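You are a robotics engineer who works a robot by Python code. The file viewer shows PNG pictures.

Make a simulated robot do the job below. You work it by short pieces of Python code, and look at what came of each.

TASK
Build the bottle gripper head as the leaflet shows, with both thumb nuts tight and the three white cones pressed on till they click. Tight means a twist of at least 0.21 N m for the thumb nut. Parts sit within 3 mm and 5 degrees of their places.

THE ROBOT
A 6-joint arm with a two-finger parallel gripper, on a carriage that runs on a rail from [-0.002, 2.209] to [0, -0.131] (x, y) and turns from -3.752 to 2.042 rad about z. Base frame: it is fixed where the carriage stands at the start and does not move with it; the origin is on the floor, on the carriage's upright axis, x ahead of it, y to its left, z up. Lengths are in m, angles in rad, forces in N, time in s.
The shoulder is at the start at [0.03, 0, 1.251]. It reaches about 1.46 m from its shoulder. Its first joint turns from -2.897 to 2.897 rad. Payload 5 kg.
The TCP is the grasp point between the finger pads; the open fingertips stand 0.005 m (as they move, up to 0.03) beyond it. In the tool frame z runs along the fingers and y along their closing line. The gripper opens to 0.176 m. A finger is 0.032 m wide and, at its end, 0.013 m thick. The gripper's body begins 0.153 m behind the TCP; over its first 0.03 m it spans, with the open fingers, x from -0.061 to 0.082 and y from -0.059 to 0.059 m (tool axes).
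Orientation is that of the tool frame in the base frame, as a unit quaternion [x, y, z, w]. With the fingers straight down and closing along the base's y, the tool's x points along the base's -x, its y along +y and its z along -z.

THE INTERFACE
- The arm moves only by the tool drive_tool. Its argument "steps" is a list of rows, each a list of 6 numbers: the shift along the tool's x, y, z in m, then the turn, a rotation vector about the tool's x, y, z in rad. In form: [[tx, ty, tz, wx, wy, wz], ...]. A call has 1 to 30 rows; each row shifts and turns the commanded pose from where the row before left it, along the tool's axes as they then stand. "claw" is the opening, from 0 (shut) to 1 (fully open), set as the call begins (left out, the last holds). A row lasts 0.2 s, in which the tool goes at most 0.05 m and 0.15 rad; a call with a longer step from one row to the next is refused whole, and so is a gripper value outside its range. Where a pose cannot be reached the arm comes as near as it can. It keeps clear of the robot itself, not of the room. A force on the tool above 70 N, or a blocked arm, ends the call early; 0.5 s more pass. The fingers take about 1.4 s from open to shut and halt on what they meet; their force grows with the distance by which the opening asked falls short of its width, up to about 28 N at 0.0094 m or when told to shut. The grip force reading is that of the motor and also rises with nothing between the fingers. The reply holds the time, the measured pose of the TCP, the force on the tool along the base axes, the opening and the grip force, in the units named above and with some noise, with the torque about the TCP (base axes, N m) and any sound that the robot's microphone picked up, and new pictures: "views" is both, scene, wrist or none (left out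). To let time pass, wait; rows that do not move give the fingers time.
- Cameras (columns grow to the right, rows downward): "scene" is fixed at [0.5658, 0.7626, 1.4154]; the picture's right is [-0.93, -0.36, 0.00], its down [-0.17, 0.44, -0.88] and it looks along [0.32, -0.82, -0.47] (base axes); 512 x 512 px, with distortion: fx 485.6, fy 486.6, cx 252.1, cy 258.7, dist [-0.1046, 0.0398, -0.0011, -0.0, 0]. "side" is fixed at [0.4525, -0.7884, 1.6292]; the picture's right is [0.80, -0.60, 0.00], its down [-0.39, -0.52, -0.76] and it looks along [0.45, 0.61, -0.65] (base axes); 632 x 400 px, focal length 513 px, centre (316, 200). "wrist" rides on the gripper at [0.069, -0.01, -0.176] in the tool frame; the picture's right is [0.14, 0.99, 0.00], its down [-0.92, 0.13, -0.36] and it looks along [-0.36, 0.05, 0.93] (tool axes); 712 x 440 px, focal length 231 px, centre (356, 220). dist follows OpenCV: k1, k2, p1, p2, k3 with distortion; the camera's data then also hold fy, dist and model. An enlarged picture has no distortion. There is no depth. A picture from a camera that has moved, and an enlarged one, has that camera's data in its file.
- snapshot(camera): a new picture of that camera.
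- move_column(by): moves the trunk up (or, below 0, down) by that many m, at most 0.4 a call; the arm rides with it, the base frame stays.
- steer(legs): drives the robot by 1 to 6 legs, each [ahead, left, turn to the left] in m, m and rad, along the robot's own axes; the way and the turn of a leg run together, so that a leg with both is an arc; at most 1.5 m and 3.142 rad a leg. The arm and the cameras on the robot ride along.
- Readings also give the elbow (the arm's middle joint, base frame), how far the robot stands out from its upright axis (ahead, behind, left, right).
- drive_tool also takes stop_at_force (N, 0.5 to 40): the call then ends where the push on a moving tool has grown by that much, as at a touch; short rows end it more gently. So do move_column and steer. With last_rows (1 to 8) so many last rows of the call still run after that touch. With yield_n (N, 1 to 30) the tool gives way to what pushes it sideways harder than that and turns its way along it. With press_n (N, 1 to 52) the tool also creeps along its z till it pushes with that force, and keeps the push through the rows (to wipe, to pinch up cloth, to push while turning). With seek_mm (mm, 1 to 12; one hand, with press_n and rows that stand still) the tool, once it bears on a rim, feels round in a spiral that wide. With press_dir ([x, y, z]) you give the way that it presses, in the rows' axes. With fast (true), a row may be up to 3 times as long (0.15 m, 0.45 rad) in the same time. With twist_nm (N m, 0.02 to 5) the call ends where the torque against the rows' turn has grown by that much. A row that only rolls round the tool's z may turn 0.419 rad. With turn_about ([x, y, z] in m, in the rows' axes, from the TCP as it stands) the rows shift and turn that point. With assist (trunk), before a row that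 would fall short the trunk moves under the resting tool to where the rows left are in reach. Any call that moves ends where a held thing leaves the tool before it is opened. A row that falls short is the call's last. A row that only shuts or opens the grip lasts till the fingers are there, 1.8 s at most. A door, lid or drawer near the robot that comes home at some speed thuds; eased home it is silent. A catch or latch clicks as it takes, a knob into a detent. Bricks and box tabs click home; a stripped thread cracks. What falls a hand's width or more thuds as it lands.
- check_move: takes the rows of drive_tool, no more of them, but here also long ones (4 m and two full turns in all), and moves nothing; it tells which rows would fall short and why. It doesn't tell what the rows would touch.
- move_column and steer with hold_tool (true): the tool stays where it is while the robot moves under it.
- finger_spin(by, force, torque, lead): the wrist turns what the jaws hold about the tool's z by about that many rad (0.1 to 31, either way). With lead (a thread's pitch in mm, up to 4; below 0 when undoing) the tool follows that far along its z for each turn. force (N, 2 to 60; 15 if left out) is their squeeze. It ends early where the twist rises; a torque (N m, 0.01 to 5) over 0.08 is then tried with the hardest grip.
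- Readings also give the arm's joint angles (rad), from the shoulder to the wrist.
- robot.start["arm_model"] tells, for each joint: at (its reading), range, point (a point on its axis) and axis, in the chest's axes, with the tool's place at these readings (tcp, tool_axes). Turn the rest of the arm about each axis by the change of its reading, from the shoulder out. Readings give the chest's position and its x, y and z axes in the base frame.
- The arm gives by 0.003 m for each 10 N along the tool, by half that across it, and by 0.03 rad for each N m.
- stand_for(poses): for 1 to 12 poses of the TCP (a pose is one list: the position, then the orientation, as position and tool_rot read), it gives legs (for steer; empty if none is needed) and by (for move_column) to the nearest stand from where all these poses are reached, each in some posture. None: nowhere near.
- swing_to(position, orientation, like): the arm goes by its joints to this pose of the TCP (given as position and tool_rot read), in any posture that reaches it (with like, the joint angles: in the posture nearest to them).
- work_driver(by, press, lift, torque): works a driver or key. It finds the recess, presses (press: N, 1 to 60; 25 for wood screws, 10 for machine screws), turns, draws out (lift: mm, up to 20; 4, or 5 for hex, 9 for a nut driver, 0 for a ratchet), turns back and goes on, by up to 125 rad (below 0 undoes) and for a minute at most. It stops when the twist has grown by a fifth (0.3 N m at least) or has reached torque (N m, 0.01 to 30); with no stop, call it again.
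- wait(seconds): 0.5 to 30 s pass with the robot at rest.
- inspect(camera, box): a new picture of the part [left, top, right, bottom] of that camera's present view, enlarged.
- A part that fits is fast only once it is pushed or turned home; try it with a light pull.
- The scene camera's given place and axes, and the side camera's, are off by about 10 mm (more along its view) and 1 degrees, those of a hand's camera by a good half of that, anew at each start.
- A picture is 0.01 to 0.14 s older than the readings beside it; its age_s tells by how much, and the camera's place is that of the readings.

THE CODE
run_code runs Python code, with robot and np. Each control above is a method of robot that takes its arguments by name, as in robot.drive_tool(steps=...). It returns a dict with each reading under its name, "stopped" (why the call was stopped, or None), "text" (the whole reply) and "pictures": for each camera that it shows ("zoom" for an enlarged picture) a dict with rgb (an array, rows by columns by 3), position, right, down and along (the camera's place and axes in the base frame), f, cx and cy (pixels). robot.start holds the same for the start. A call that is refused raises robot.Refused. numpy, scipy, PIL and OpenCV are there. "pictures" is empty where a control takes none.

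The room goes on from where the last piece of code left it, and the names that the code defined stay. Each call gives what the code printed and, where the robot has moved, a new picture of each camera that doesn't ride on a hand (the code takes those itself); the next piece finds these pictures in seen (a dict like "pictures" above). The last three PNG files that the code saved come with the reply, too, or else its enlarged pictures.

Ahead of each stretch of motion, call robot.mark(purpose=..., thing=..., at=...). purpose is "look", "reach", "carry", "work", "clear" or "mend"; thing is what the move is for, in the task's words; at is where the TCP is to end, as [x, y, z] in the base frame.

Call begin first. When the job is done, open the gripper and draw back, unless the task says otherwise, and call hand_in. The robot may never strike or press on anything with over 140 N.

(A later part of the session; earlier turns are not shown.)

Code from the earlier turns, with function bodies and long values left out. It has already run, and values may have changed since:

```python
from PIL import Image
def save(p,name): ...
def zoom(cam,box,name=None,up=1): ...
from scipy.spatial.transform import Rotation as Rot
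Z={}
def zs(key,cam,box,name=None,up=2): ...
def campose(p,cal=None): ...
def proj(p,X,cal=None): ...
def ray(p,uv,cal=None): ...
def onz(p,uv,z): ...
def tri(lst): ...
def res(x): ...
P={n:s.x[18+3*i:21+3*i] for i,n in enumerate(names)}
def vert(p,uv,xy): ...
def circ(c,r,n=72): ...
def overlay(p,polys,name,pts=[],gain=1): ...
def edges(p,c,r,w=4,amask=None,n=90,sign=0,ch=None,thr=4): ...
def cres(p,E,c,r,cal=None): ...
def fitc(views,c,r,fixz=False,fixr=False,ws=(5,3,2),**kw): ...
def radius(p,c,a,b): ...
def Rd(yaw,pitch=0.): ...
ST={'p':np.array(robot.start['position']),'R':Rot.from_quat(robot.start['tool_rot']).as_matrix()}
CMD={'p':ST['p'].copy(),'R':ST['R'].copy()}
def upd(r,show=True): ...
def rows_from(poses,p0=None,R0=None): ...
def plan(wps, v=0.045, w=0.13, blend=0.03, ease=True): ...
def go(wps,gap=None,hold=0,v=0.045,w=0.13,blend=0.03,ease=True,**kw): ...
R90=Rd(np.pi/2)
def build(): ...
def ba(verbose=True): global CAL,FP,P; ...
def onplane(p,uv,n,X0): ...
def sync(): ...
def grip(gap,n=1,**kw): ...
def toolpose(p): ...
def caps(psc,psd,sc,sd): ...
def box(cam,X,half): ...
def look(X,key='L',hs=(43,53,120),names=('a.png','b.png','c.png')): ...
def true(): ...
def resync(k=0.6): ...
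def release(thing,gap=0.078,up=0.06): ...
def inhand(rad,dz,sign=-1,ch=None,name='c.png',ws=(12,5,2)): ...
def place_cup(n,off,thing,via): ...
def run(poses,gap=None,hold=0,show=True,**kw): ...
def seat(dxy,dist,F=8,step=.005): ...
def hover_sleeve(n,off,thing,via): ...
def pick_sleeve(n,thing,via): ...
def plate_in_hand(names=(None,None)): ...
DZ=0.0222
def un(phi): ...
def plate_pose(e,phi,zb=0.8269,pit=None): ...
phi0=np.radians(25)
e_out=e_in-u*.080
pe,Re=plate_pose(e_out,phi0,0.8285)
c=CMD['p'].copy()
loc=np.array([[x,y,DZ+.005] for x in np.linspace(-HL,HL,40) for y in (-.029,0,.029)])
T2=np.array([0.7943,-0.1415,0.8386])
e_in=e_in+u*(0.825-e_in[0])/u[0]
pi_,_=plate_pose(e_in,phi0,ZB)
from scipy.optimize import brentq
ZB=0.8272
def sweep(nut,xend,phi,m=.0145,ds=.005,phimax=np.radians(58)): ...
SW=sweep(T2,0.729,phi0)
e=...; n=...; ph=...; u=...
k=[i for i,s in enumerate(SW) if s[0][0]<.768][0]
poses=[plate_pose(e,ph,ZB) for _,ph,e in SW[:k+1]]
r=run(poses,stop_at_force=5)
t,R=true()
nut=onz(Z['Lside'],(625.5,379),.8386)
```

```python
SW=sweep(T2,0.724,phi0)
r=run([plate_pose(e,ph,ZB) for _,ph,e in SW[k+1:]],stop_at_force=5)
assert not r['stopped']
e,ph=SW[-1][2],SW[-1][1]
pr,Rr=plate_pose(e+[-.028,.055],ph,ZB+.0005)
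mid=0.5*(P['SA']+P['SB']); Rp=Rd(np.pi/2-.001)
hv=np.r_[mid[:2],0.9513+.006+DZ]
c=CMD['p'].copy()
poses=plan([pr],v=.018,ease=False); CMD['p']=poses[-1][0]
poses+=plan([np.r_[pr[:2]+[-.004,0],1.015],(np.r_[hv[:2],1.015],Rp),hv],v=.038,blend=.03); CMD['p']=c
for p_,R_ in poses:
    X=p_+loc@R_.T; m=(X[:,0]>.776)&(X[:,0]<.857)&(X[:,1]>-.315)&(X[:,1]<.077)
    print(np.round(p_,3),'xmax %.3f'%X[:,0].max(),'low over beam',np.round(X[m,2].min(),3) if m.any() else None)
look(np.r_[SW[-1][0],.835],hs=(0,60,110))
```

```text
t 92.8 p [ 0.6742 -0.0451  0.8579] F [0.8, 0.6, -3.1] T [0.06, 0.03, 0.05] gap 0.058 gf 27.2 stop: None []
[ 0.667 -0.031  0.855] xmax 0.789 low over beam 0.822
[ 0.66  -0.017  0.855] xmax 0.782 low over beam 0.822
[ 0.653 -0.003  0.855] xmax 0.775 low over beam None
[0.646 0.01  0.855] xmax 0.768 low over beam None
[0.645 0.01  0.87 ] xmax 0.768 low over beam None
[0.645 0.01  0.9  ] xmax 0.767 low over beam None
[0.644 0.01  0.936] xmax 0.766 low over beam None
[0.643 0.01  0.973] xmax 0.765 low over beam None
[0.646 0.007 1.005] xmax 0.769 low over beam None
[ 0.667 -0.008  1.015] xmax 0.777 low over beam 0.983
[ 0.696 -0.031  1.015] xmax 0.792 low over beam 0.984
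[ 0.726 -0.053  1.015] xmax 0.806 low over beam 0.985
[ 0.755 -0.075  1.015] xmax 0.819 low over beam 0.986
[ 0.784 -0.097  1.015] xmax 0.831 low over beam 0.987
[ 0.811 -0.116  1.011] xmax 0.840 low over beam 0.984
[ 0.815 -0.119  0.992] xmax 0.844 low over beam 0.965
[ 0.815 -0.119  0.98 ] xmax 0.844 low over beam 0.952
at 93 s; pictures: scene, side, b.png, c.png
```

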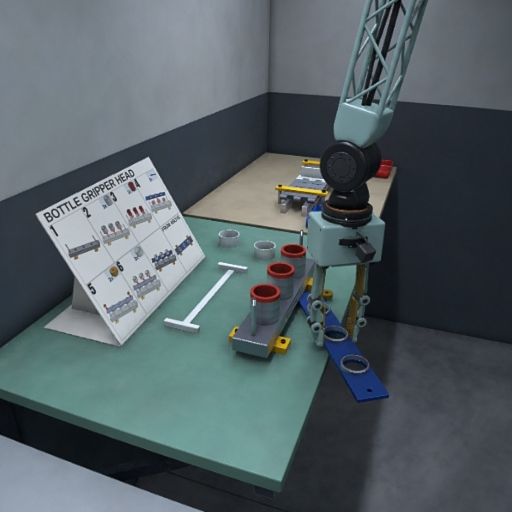

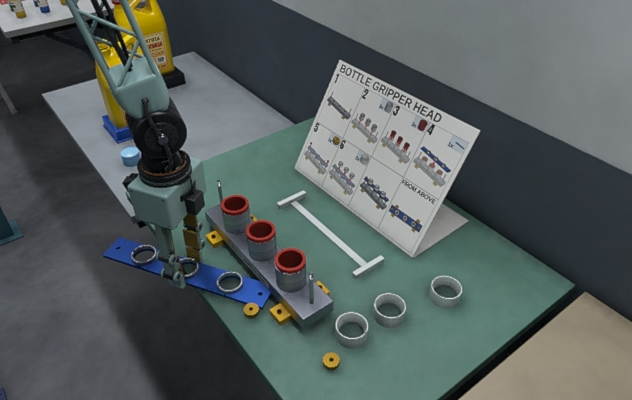

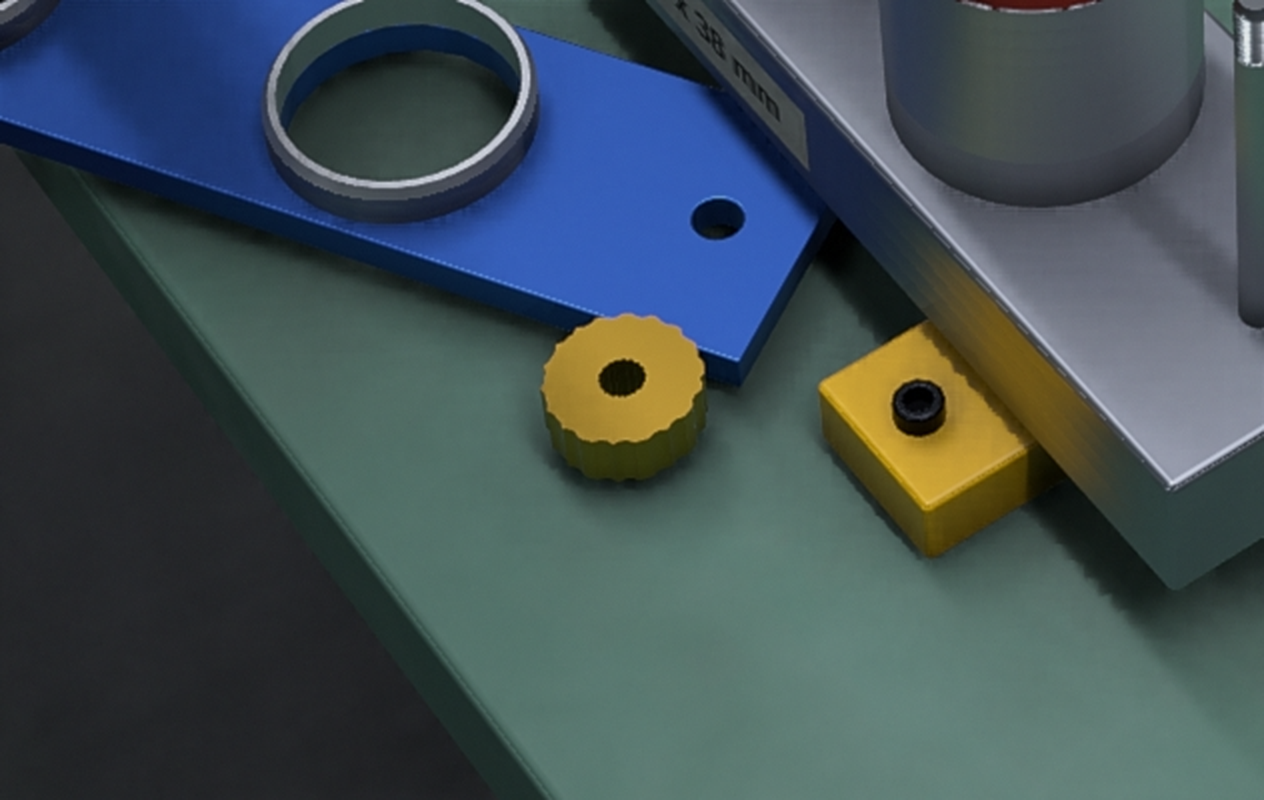

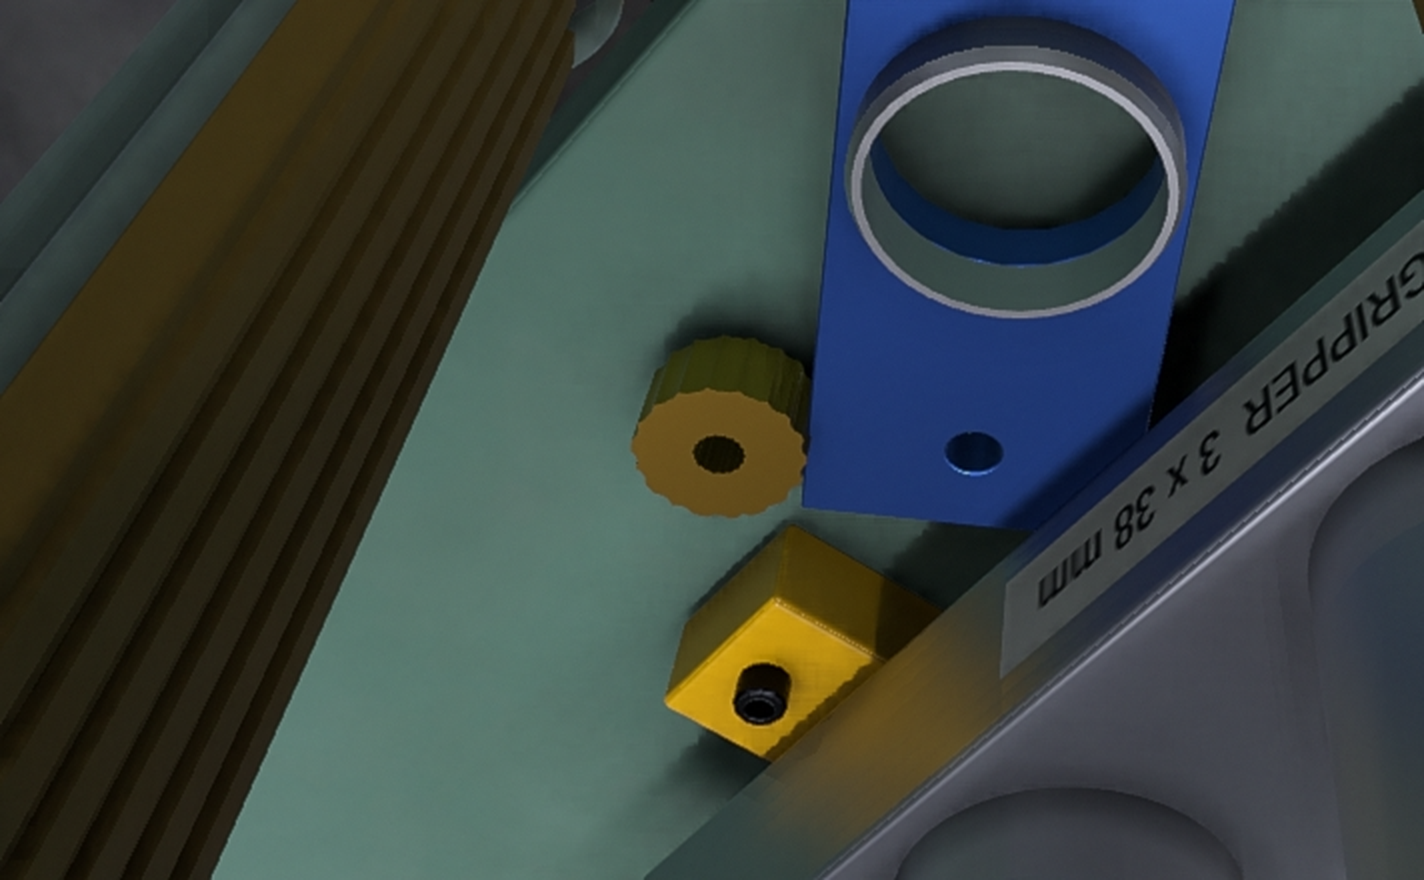

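```python
hv=np.r_[mid[:2],0.9513+.007+DZ]
robot.mark(purpose='carry',thing='blue plate',at=[hv[0],hv[1],0.954])
c=CMD['p'].copy()
poses=plan([pr],v=.018,ease=False); CMD['p']=poses[-1][0]
poses+=plan([np.r_[pr[:2]+[-.004,0],1.015],(np.r_[hv[:2],1.015],Rp),hv],v=.034,blend=.03); CMD['p']=c
run(poses,hold=3)
o2,q=plate_in_hand(('c.png',None))
t,R=true(); print(t,hv,Rot.from_matrix(R@Rp.T).as_rotvec())
zs('A_sd','side',box('side',P['SA']+[0,0,.003],42),'a.png'); zs('A_sc','scene',box('scene',P['SA']+[0,0,.003],30)); zs('B_sc','scene',box('scene',P['SB']+[0,0,.003],35),'b.png'); zs('B_sd','side',box('side',P['SB']+[0,0,.003],42))
def pair(k1,k2,name):
    ims=[Image.fromarray(Z[k]['rgb']).resize((Z[k]['rgb'].shape[1]*2,Z[k]['rgb'].shape[0]*2),Image.LANCZOS) for k in (k1,k2)]
    W=Image.new('RGB',(ims[0].width+ims[1].width,max(i.height for i in ims))); W.paste(ims[0],(0,0)); W.paste(ims[1],(ims[0].width,0)); W.save(name)
```

```text
t 97.1 p [ 0.8149 -0.1184  0.9827] F [-0.1, 0.2, -4.7] T [-0.03, 0.0, 0.0] gap 0.058 gf 27.4 stop: None ['mean force: [-0.41, -0.03, -4.07]']
collar (tool axes) mm [-0.31  0.7   5.94] (np.float64(0.03311023395179136), [55])
collar (tool axes) mm [-102.58    0.97    7.02] (np.float64(0.09604417039249871), [90])
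[ 0.8133 -0.1191  0.9826] [ 0.8147 -0.1194  0.9805] [-0.0023  0.0053 -0.0013]
at 97 s; pictures: scene, side, c.png, a.png, b.png
```

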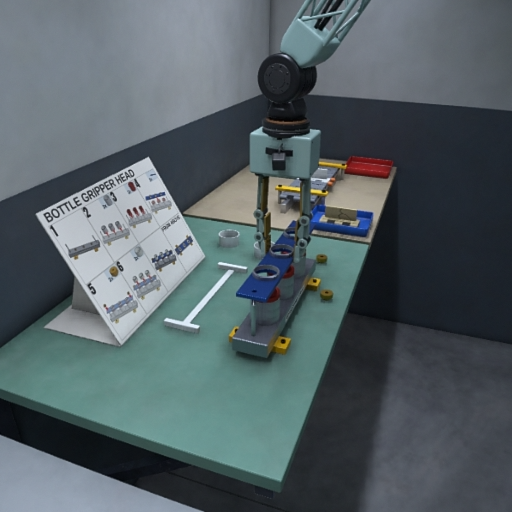

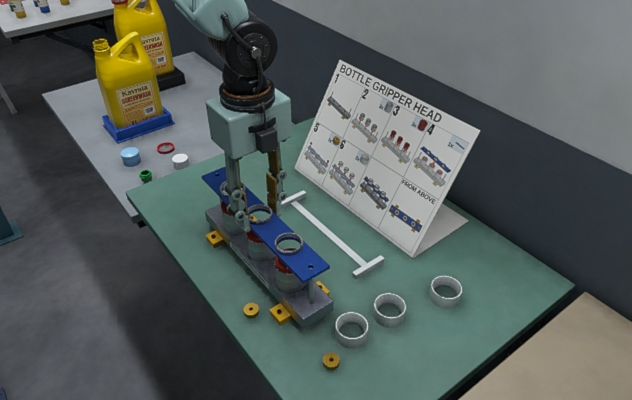

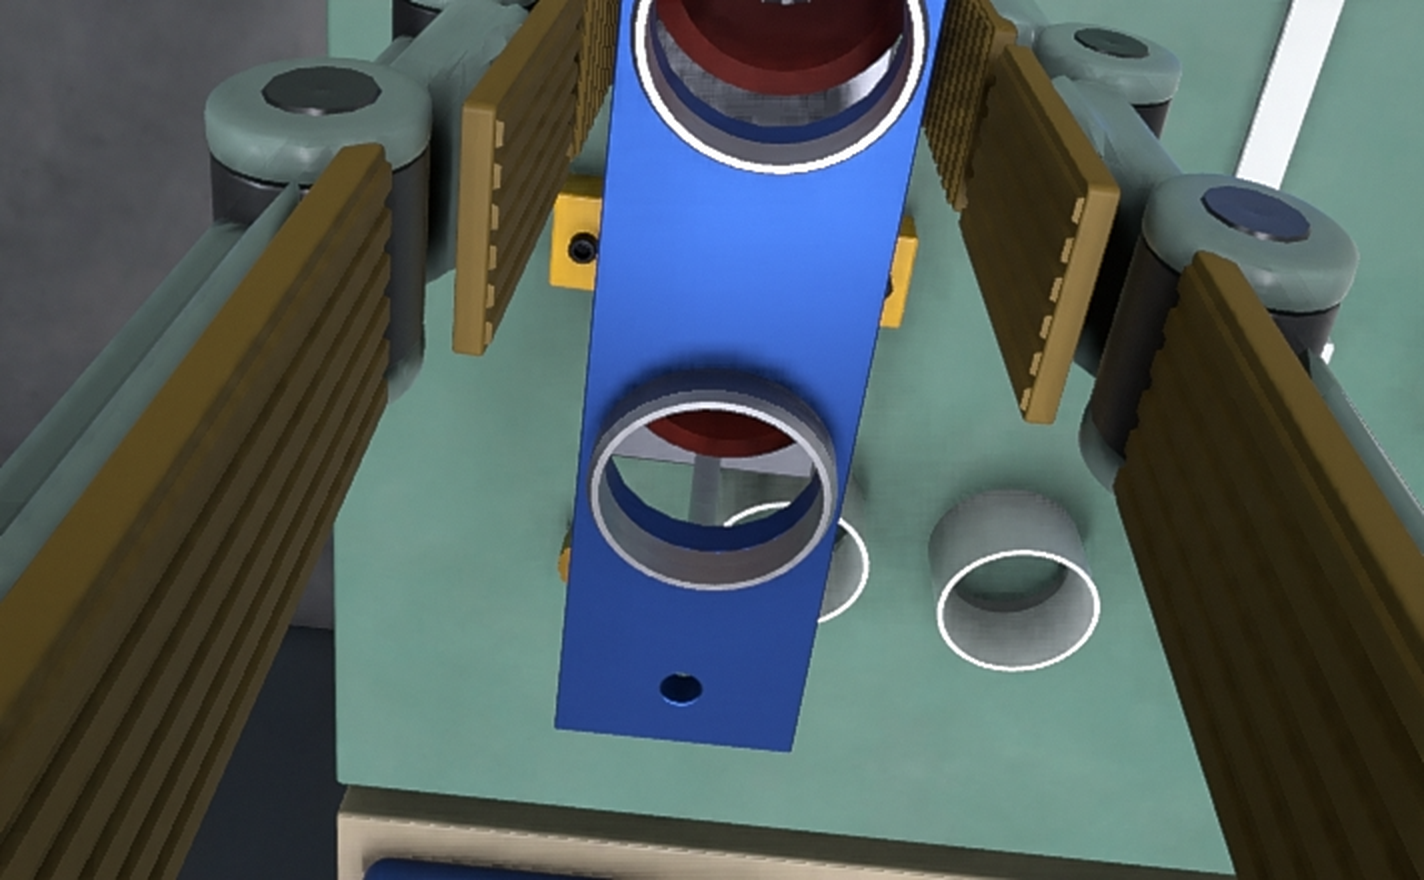

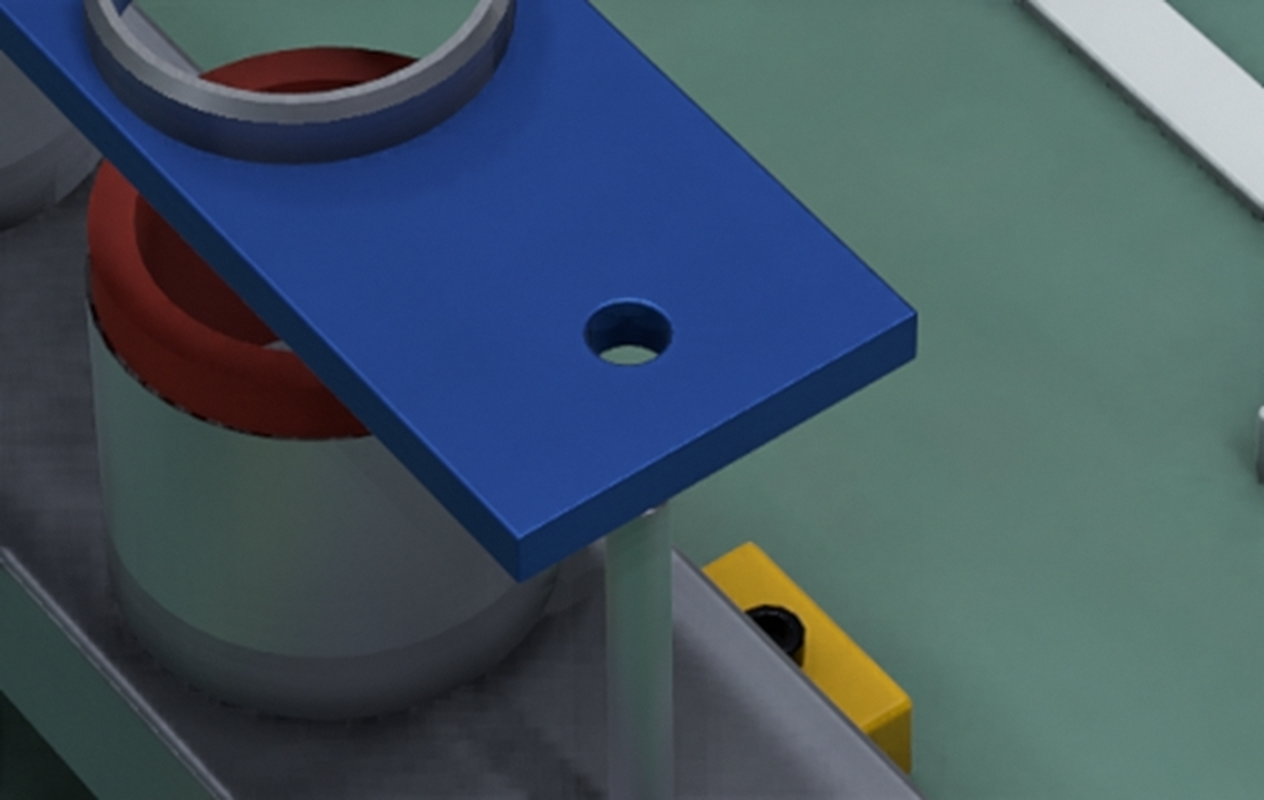

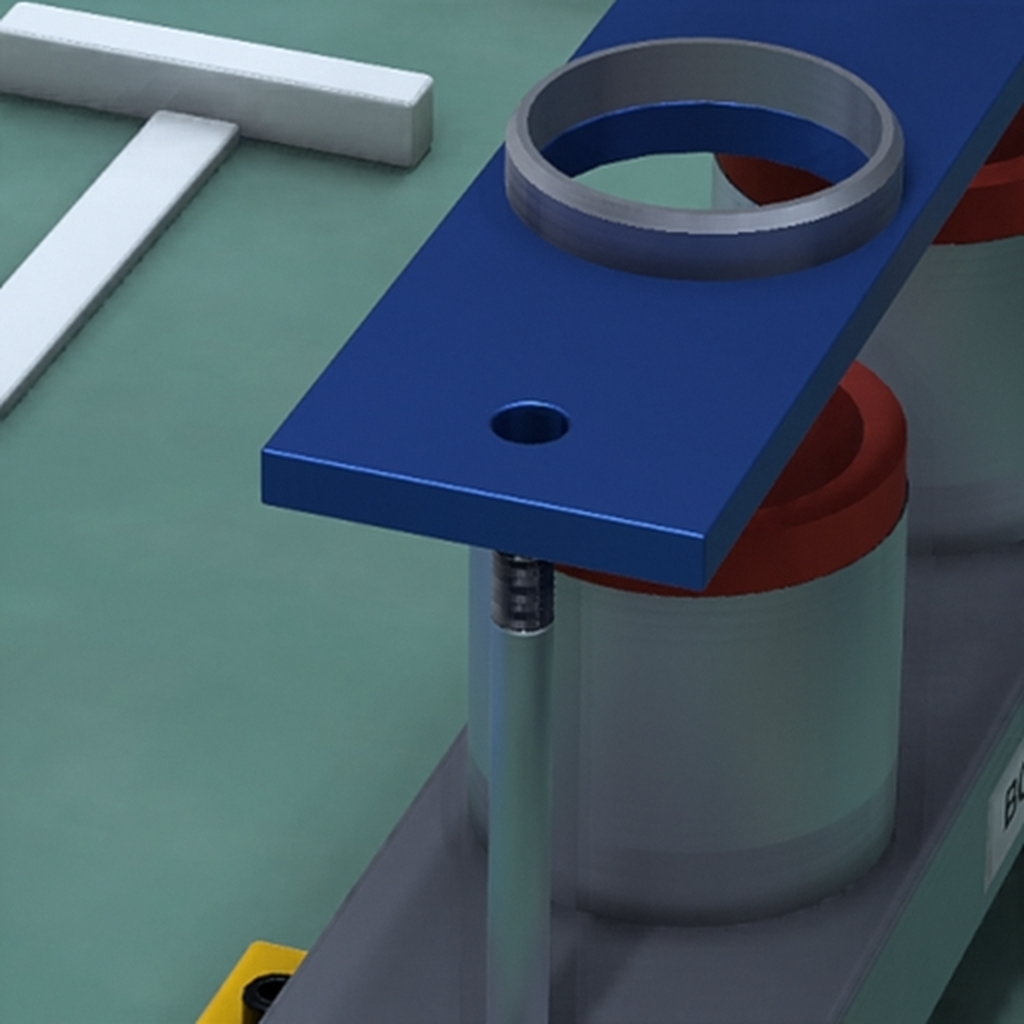

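```python
Image.fromarray(Z['A_sc']['rgb']).resize((1024,1024),Image.LANCZOS).save('a.png'); Image.fromarray(Z['B_sd']['rgb']).resize((1264,800),Image.LANCZOS).save('b.png')
print(tri([(Z['A_sd'],(628.5,331.5)),(Z['PH'],(681,689.5))]), onz(Z['A_sd'],(628.5,331.5),.968), onz(Z['B_sc'],(530.5,422),.968))
print('studs',proj(Z['A_sd'],P['SA']-[0,0,.02]),proj(Z['B_sc'],P['SB']-[0,0,.013]))
```

```text
[ 0.8137 -0.2872  0.9673] [ 0.813  -0.2877  0.968 ] [0.8143 0.0482 0.968 ]
studs [[638.0367 533.9534]] [[523.3193 623.399 ]]
at 97 s; pictures: a.png, b.png
```

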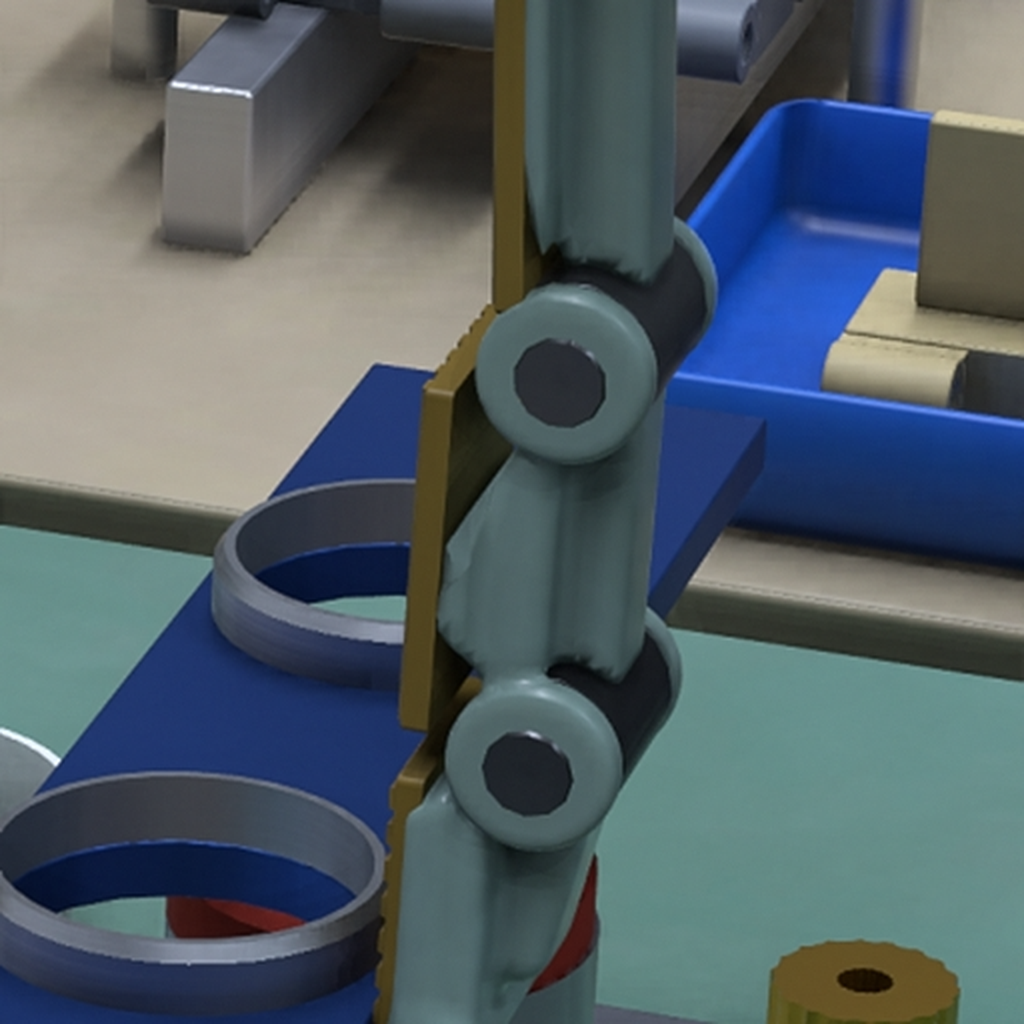

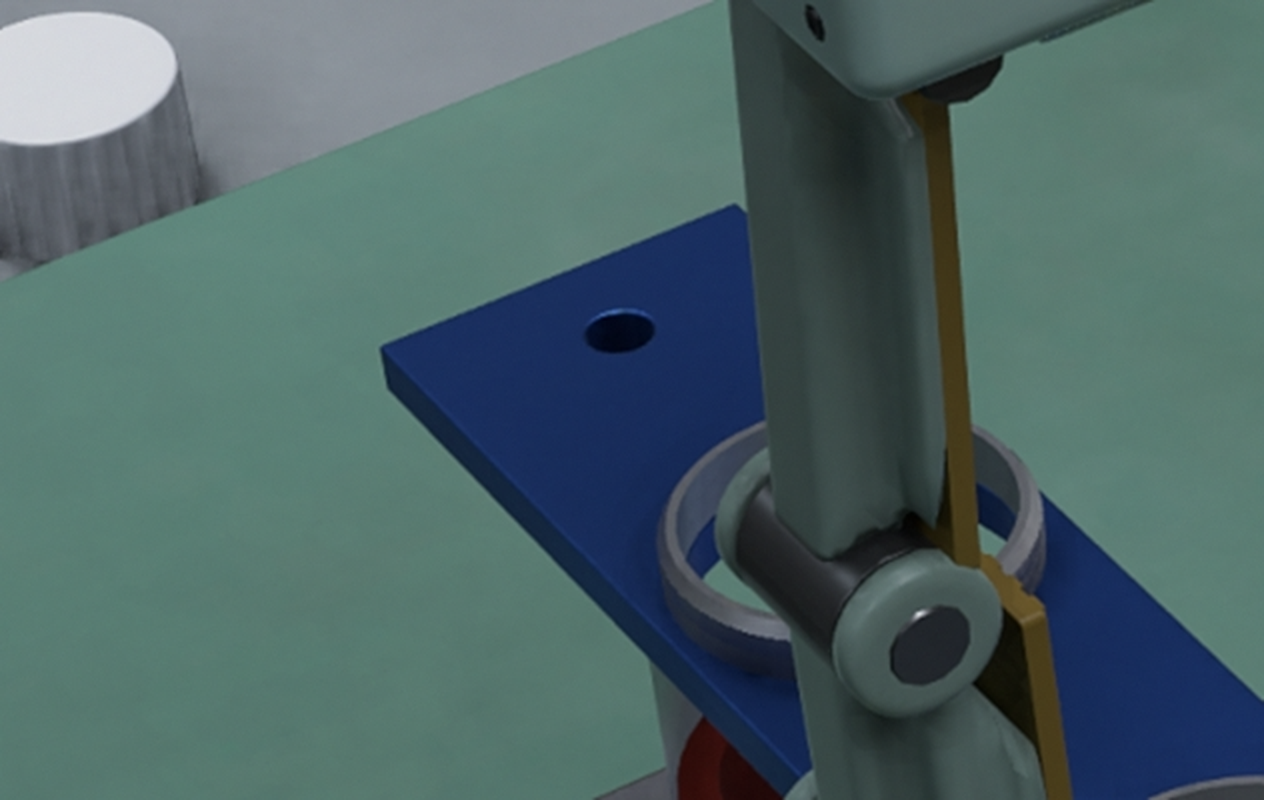

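```python
hB=tri([(Z['B_sc'],(530.5,422)),(Z['B_sd'],(619.5,330))]); 
cn=tri([(Z['A_sd'],(518,539)),(Z['A_sc'],(766,420))]); cf=tri([(Z['A_sd'],(917,313)),(Z['A_sc'],(376,364))])
hA=onz(Z['A_sd'],(628.5,331.5),(cn[2]+cf[2])/2)
print(hA,cn,cf,hB,'\n',P['SA'],P['SB'], tri([(Z['f_sd'],(1055,300)),(Z['sc1'],(562,470))]),tri([(Z['sdn'],(856,273)),(Z['sc1'],(832,89))]))
dA=P['SA'][:2]-hA[:2]; dB=P['SB'][:2]-hB[:2]; print(dA*1e3,dB*1e3)
```

```text
[ 0.814  -0.2863  0.9661] [ 0.785  -0.3042  0.9662] [ 0.8423 -0.3045  0.9661] [0.8142 0.0489 0.9685] 
 [ 0.8145 -0.2869  0.9513] [0.815  0.0481 0.9513] [0.815  0.0486 0.9524] [ 0.8147 -0.2865  0.9506]
[ 0.4689 -0.5791] [ 0.8454 -0.7824]
at 97 s; pictures: none, as the robot has not moved
```

```python
CMD['R']; Rq=Rot.from_rotvec([-.005,0,0]).as_matrix()@CMD['R']
a=CMD['p']+[.0003,-.0005,0]
r=run([(a-[0,0,z],Rq) for z in (.003,.006,.009,.012,.016,.020,.024,.027,.030)],stop_at_force=8)
t,R=true(); print(t,'plate bottom',t[2]-DZ)
if r['stopped']: CMD['p'][2]=t[2]
zs('A_sd','side',box('side',P['SA']+[0,.02,-.01],50),'a.png'); zs('B_sc','scene',box('scene',P['SB']+[0,-.03,-.01],43),'b.png'); zs('M_sd','side',box('side',P['N2']+[0,0,.05],50),'c.png')
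```

```text
t 99.7 p [ 0.8147 -0.12    0.9541] F [0.0, -0.1, 3.0] T [-0.04, 0.05, -0.1] gap 0.058 gf 27.9 stop: None []
[ 0.8151 -0.1185  0.9533] plate bottom 0.9310930035050828
at 100 s; pictures: scene, side, a.png, b.png, c.png
```

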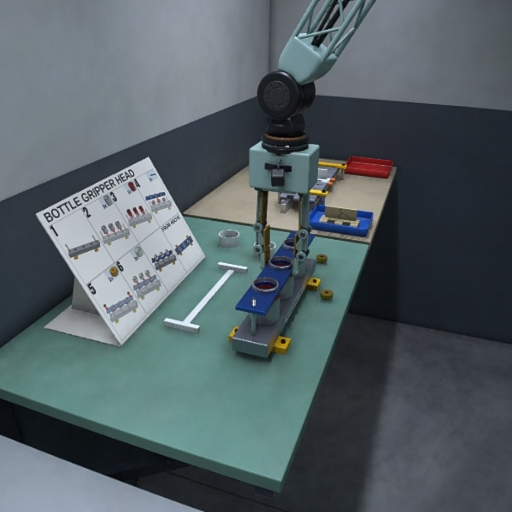

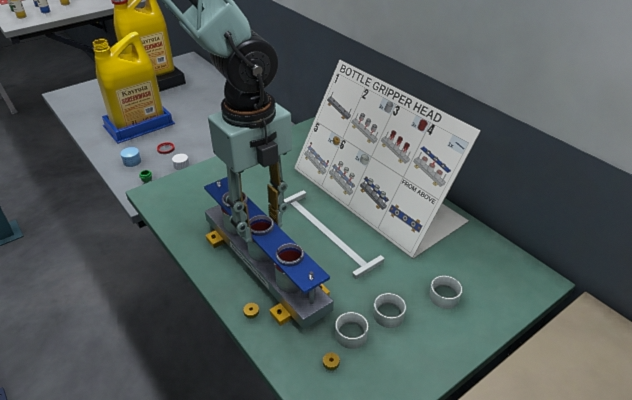

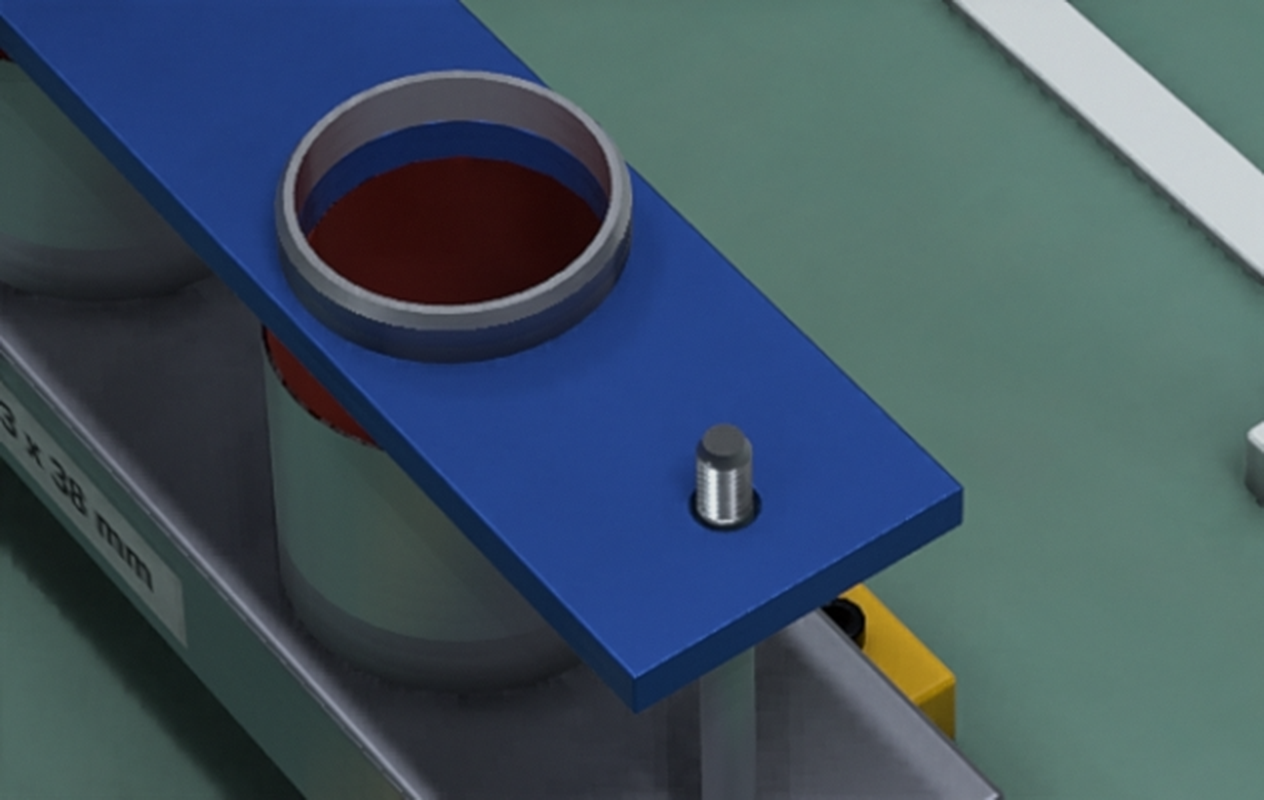

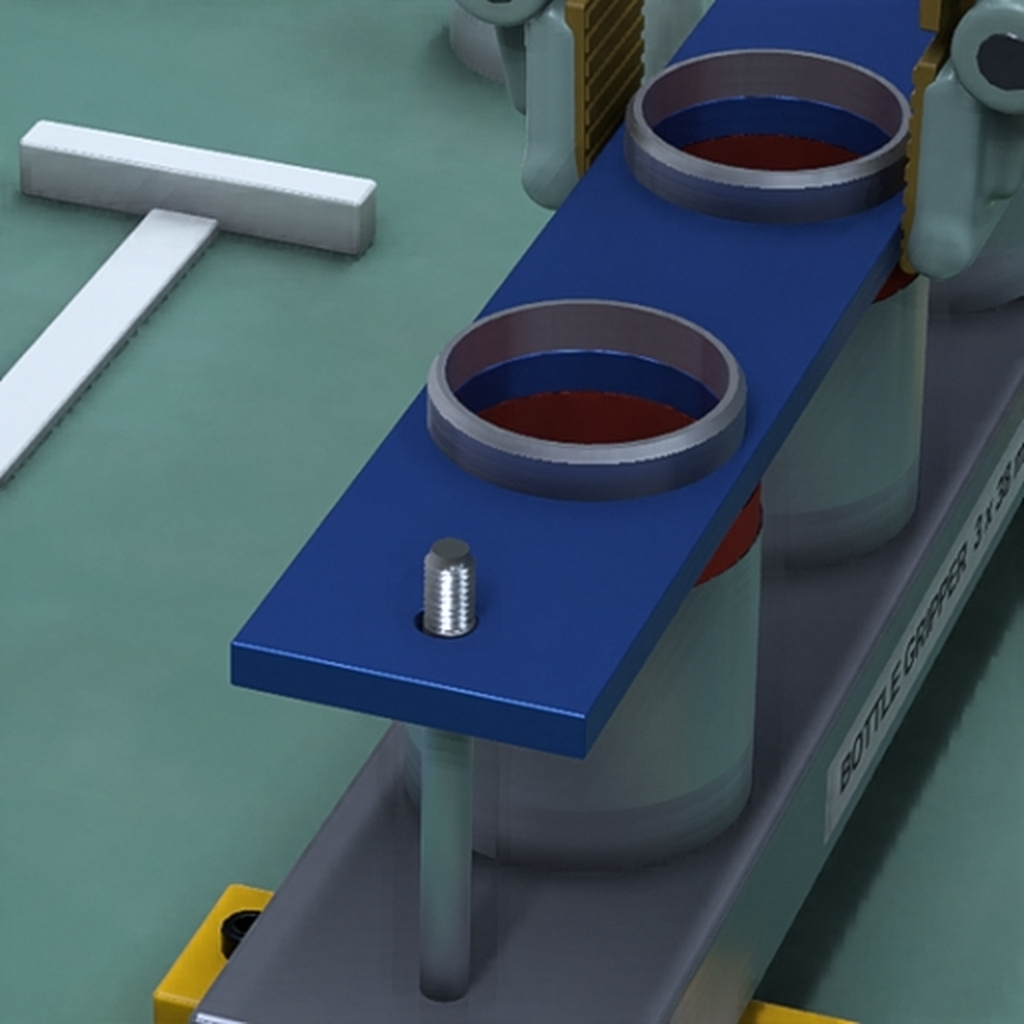

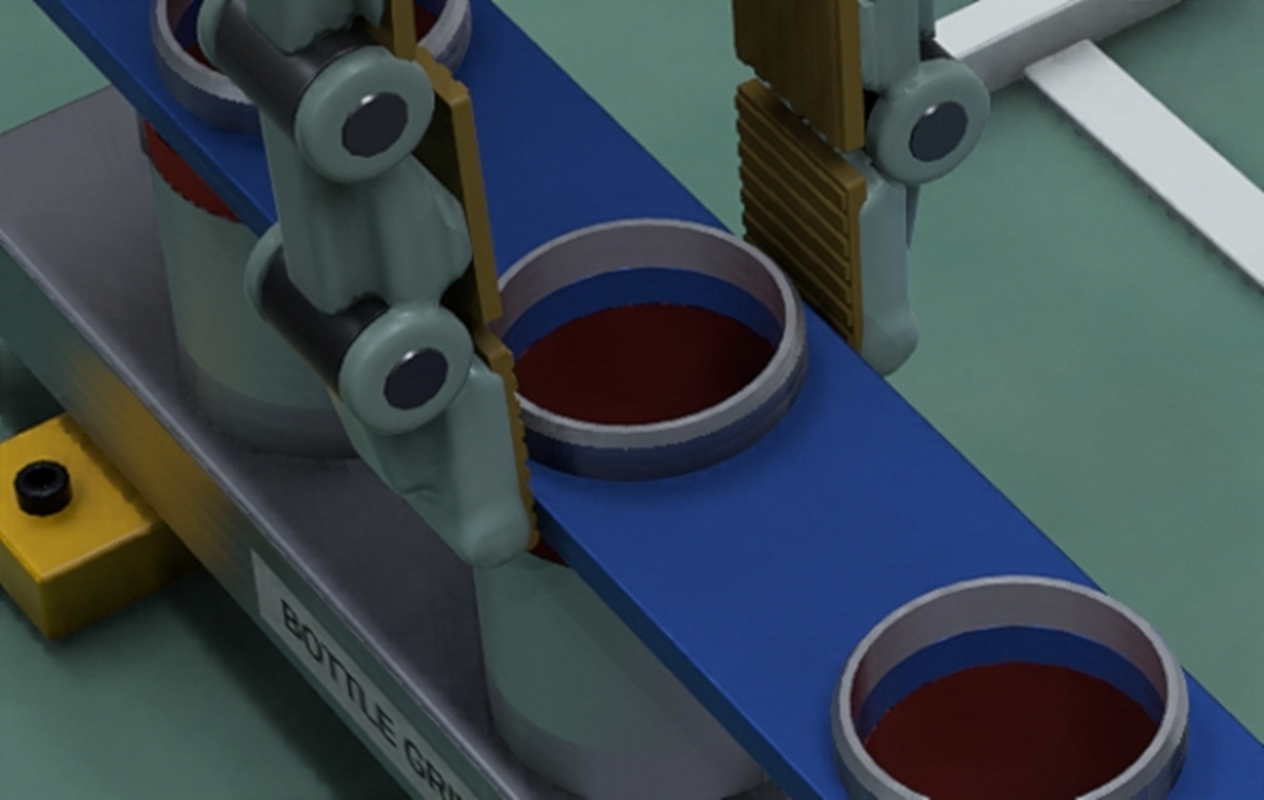

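```python
def disc(p,X,rad,dark=True,name=None):
    c=fitc([p],X,rad,fixz=True,ws=(max(4,int(.003*p['f']/np.linalg.norm(X-p['position']))),4,3),sign=1,ch=(1,.5,0)); return c
g0=np.array([.727,-.209,.8386])
zs('t_sd','side',box('side',g0,42),'a.png'); zs('t_sc','scene',box('scene',g0,30),'b.png')
c1=disc(Z['t_sd'],g0,.0044); print(c1); c2=disc(Z['t_sc'],c1[0],.0044); print(c2)
c=fitc([Z['t_sd'],Z['t_sc']],c1[0],.0044,ws=(4,3),sign=1,ch=(1,.5,0)); print(c); T2=c[0]
assert np.linalg.norm(T2-g0)<.008
release('blue plate',gap=.074)
R180=Rd(np.pi)
g=np.r_[T2[:2],0.857]
robot.mark(purpose='reach',thing='first thumb nut',at=list(g))
go([np.r_[CMD['p'][:2],1.0]],v=.04,ease=False) if False else None
poses=plan([np.r_[CMD['p'][:2],1.0],(np.r_[.735,-.19,.99],Rd(np.pi*.85)),(np.r_[g[:2],.93],R180),np.r_[g[:2],.875]],blend=.025,v=.04)
for p_,R_ in poses: print(np.round(p_,3),np.degrees(np.arctan2(R_[1,0],R_[0,0])).round())
```

```text
(array([ 0.7275, -0.2078,  0.8386]), np.float64(0.004286315289408091), np.float64(0.03394389255967096), [90])
(array([ 0.7276, -0.21  ,  0.8386]), np.float64(0.0042920518136594), np.float64(0.030561362781709317), [90])
(array([ 0.7272, -0.2085,  0.8395]), np.float64(0.00428214042545834), np.float64(0.05039708890874298), [90, 90])
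t 101.4 p [ 0.8147 -0.1198  0.9546] F [0.3, -0.3, 0.3] T [-0.02, 0.03, 0.02] gap 0.0737 gf 0.1 stop: None []
[ 0.815 -0.12   0.968] 90.0
[ 0.814 -0.121  0.993] 90.0
[ 0.806 -0.128  0.999] 97.0
[ 0.797 -0.136  0.998] 104.0
[ 0.788 -0.144  0.997] 111.0
[ 0.779 -0.152  0.995] 118.0
[ 0.77  -0.16   0.994] 126.0
[ 0.761 -0.168  0.993] 133.0
[ 0.752 -0.176  0.992] 140.0
[ 0.742 -0.184  0.991] 147.0
[ 0.735 -0.191  0.986] 154.0
[ 0.733 -0.196  0.971] 162.0
[ 0.73  -0.201  0.955] 169.0
[ 0.728 -0.206  0.939] 176.0
[ 0.727 -0.208  0.913] 180.0
[ 0.727 -0.208  0.888] 180.0
[ 0.727 -0.208  0.875] 180.0
at 101 s; pictures: scene, side, a.png, b.png
```

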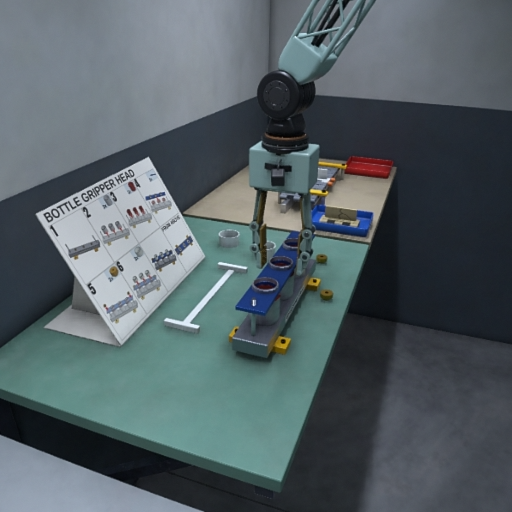

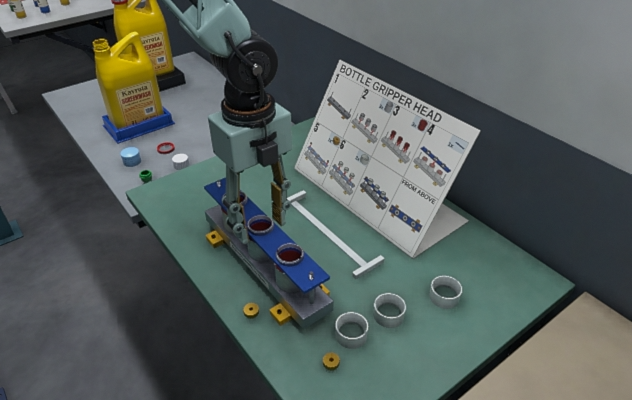

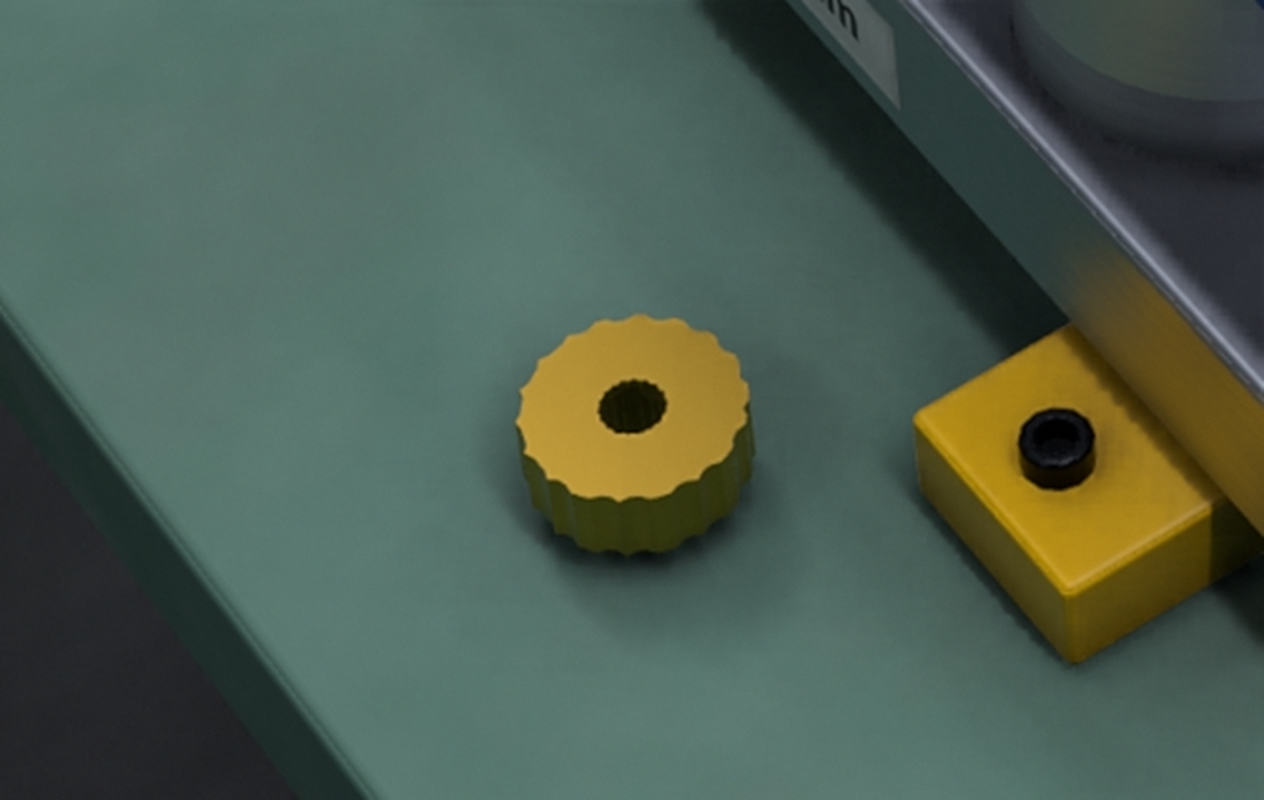

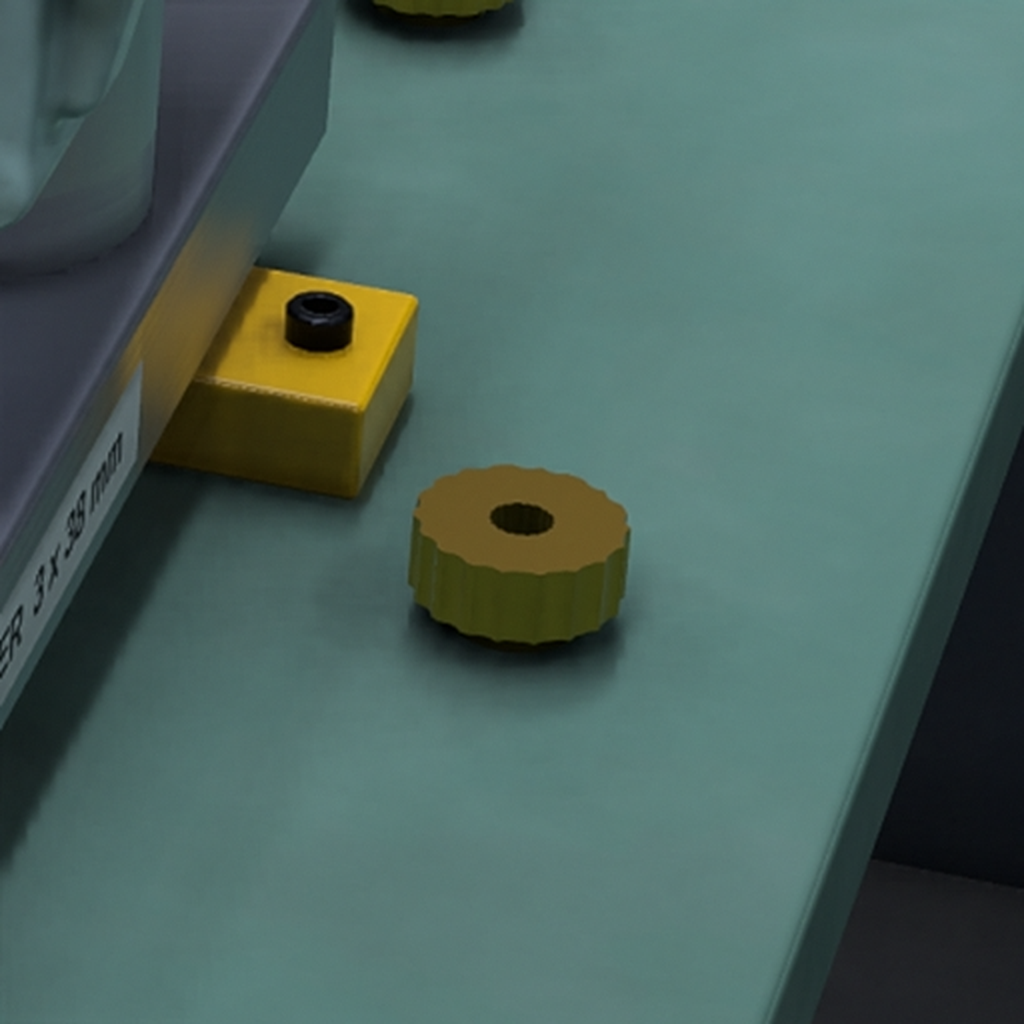

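```python
run([(poses[0][0],R90),(np.r_[poses[0][0][:2],.992],R90)])
go([(np.r_[.735,-.19,.992],Rd(np.pi*.85)),(np.r_[g[:2],.93],R180),np.r_[g[:2],.873]],gap=.046,blend=.025,v=.04,hold=2)
t,R=true(); print(t,Rot.from_matrix(R@R180.T).as_rotvec())
look(T2+[0,0,.008],hs=(36,46,70))
cw=disc(Z['Lwrist'],T2,.0043); print(cw)
```

```text
t 102.2 p [ 0.8163 -0.1196  0.9948] F [0.2, 0.3, 0.2] T [0.0, 0.11, 0.03] gap 0.0737 gf 0.0 stop: None []
t 106.1 p [ 0.7272 -0.209   0.8755] F [0.0, 0.4, -0.2] T [-0.02, 0.01, -0.02] gap 0.0457 gf 0.1 stop: None ['mean force: [-0.01, -0.17, -0.25]']
[ 0.7263 -0.2078  0.8747] [-0.0027 -0.0017 -0.0036]
(array([ 0.7272, -0.2086,  0.8395]), np.float64(0.004373074491381058), np.float64(0.061687192980034236), [85])
at 106 s; pictures: scene, side, a.png, b.png, c.png
```

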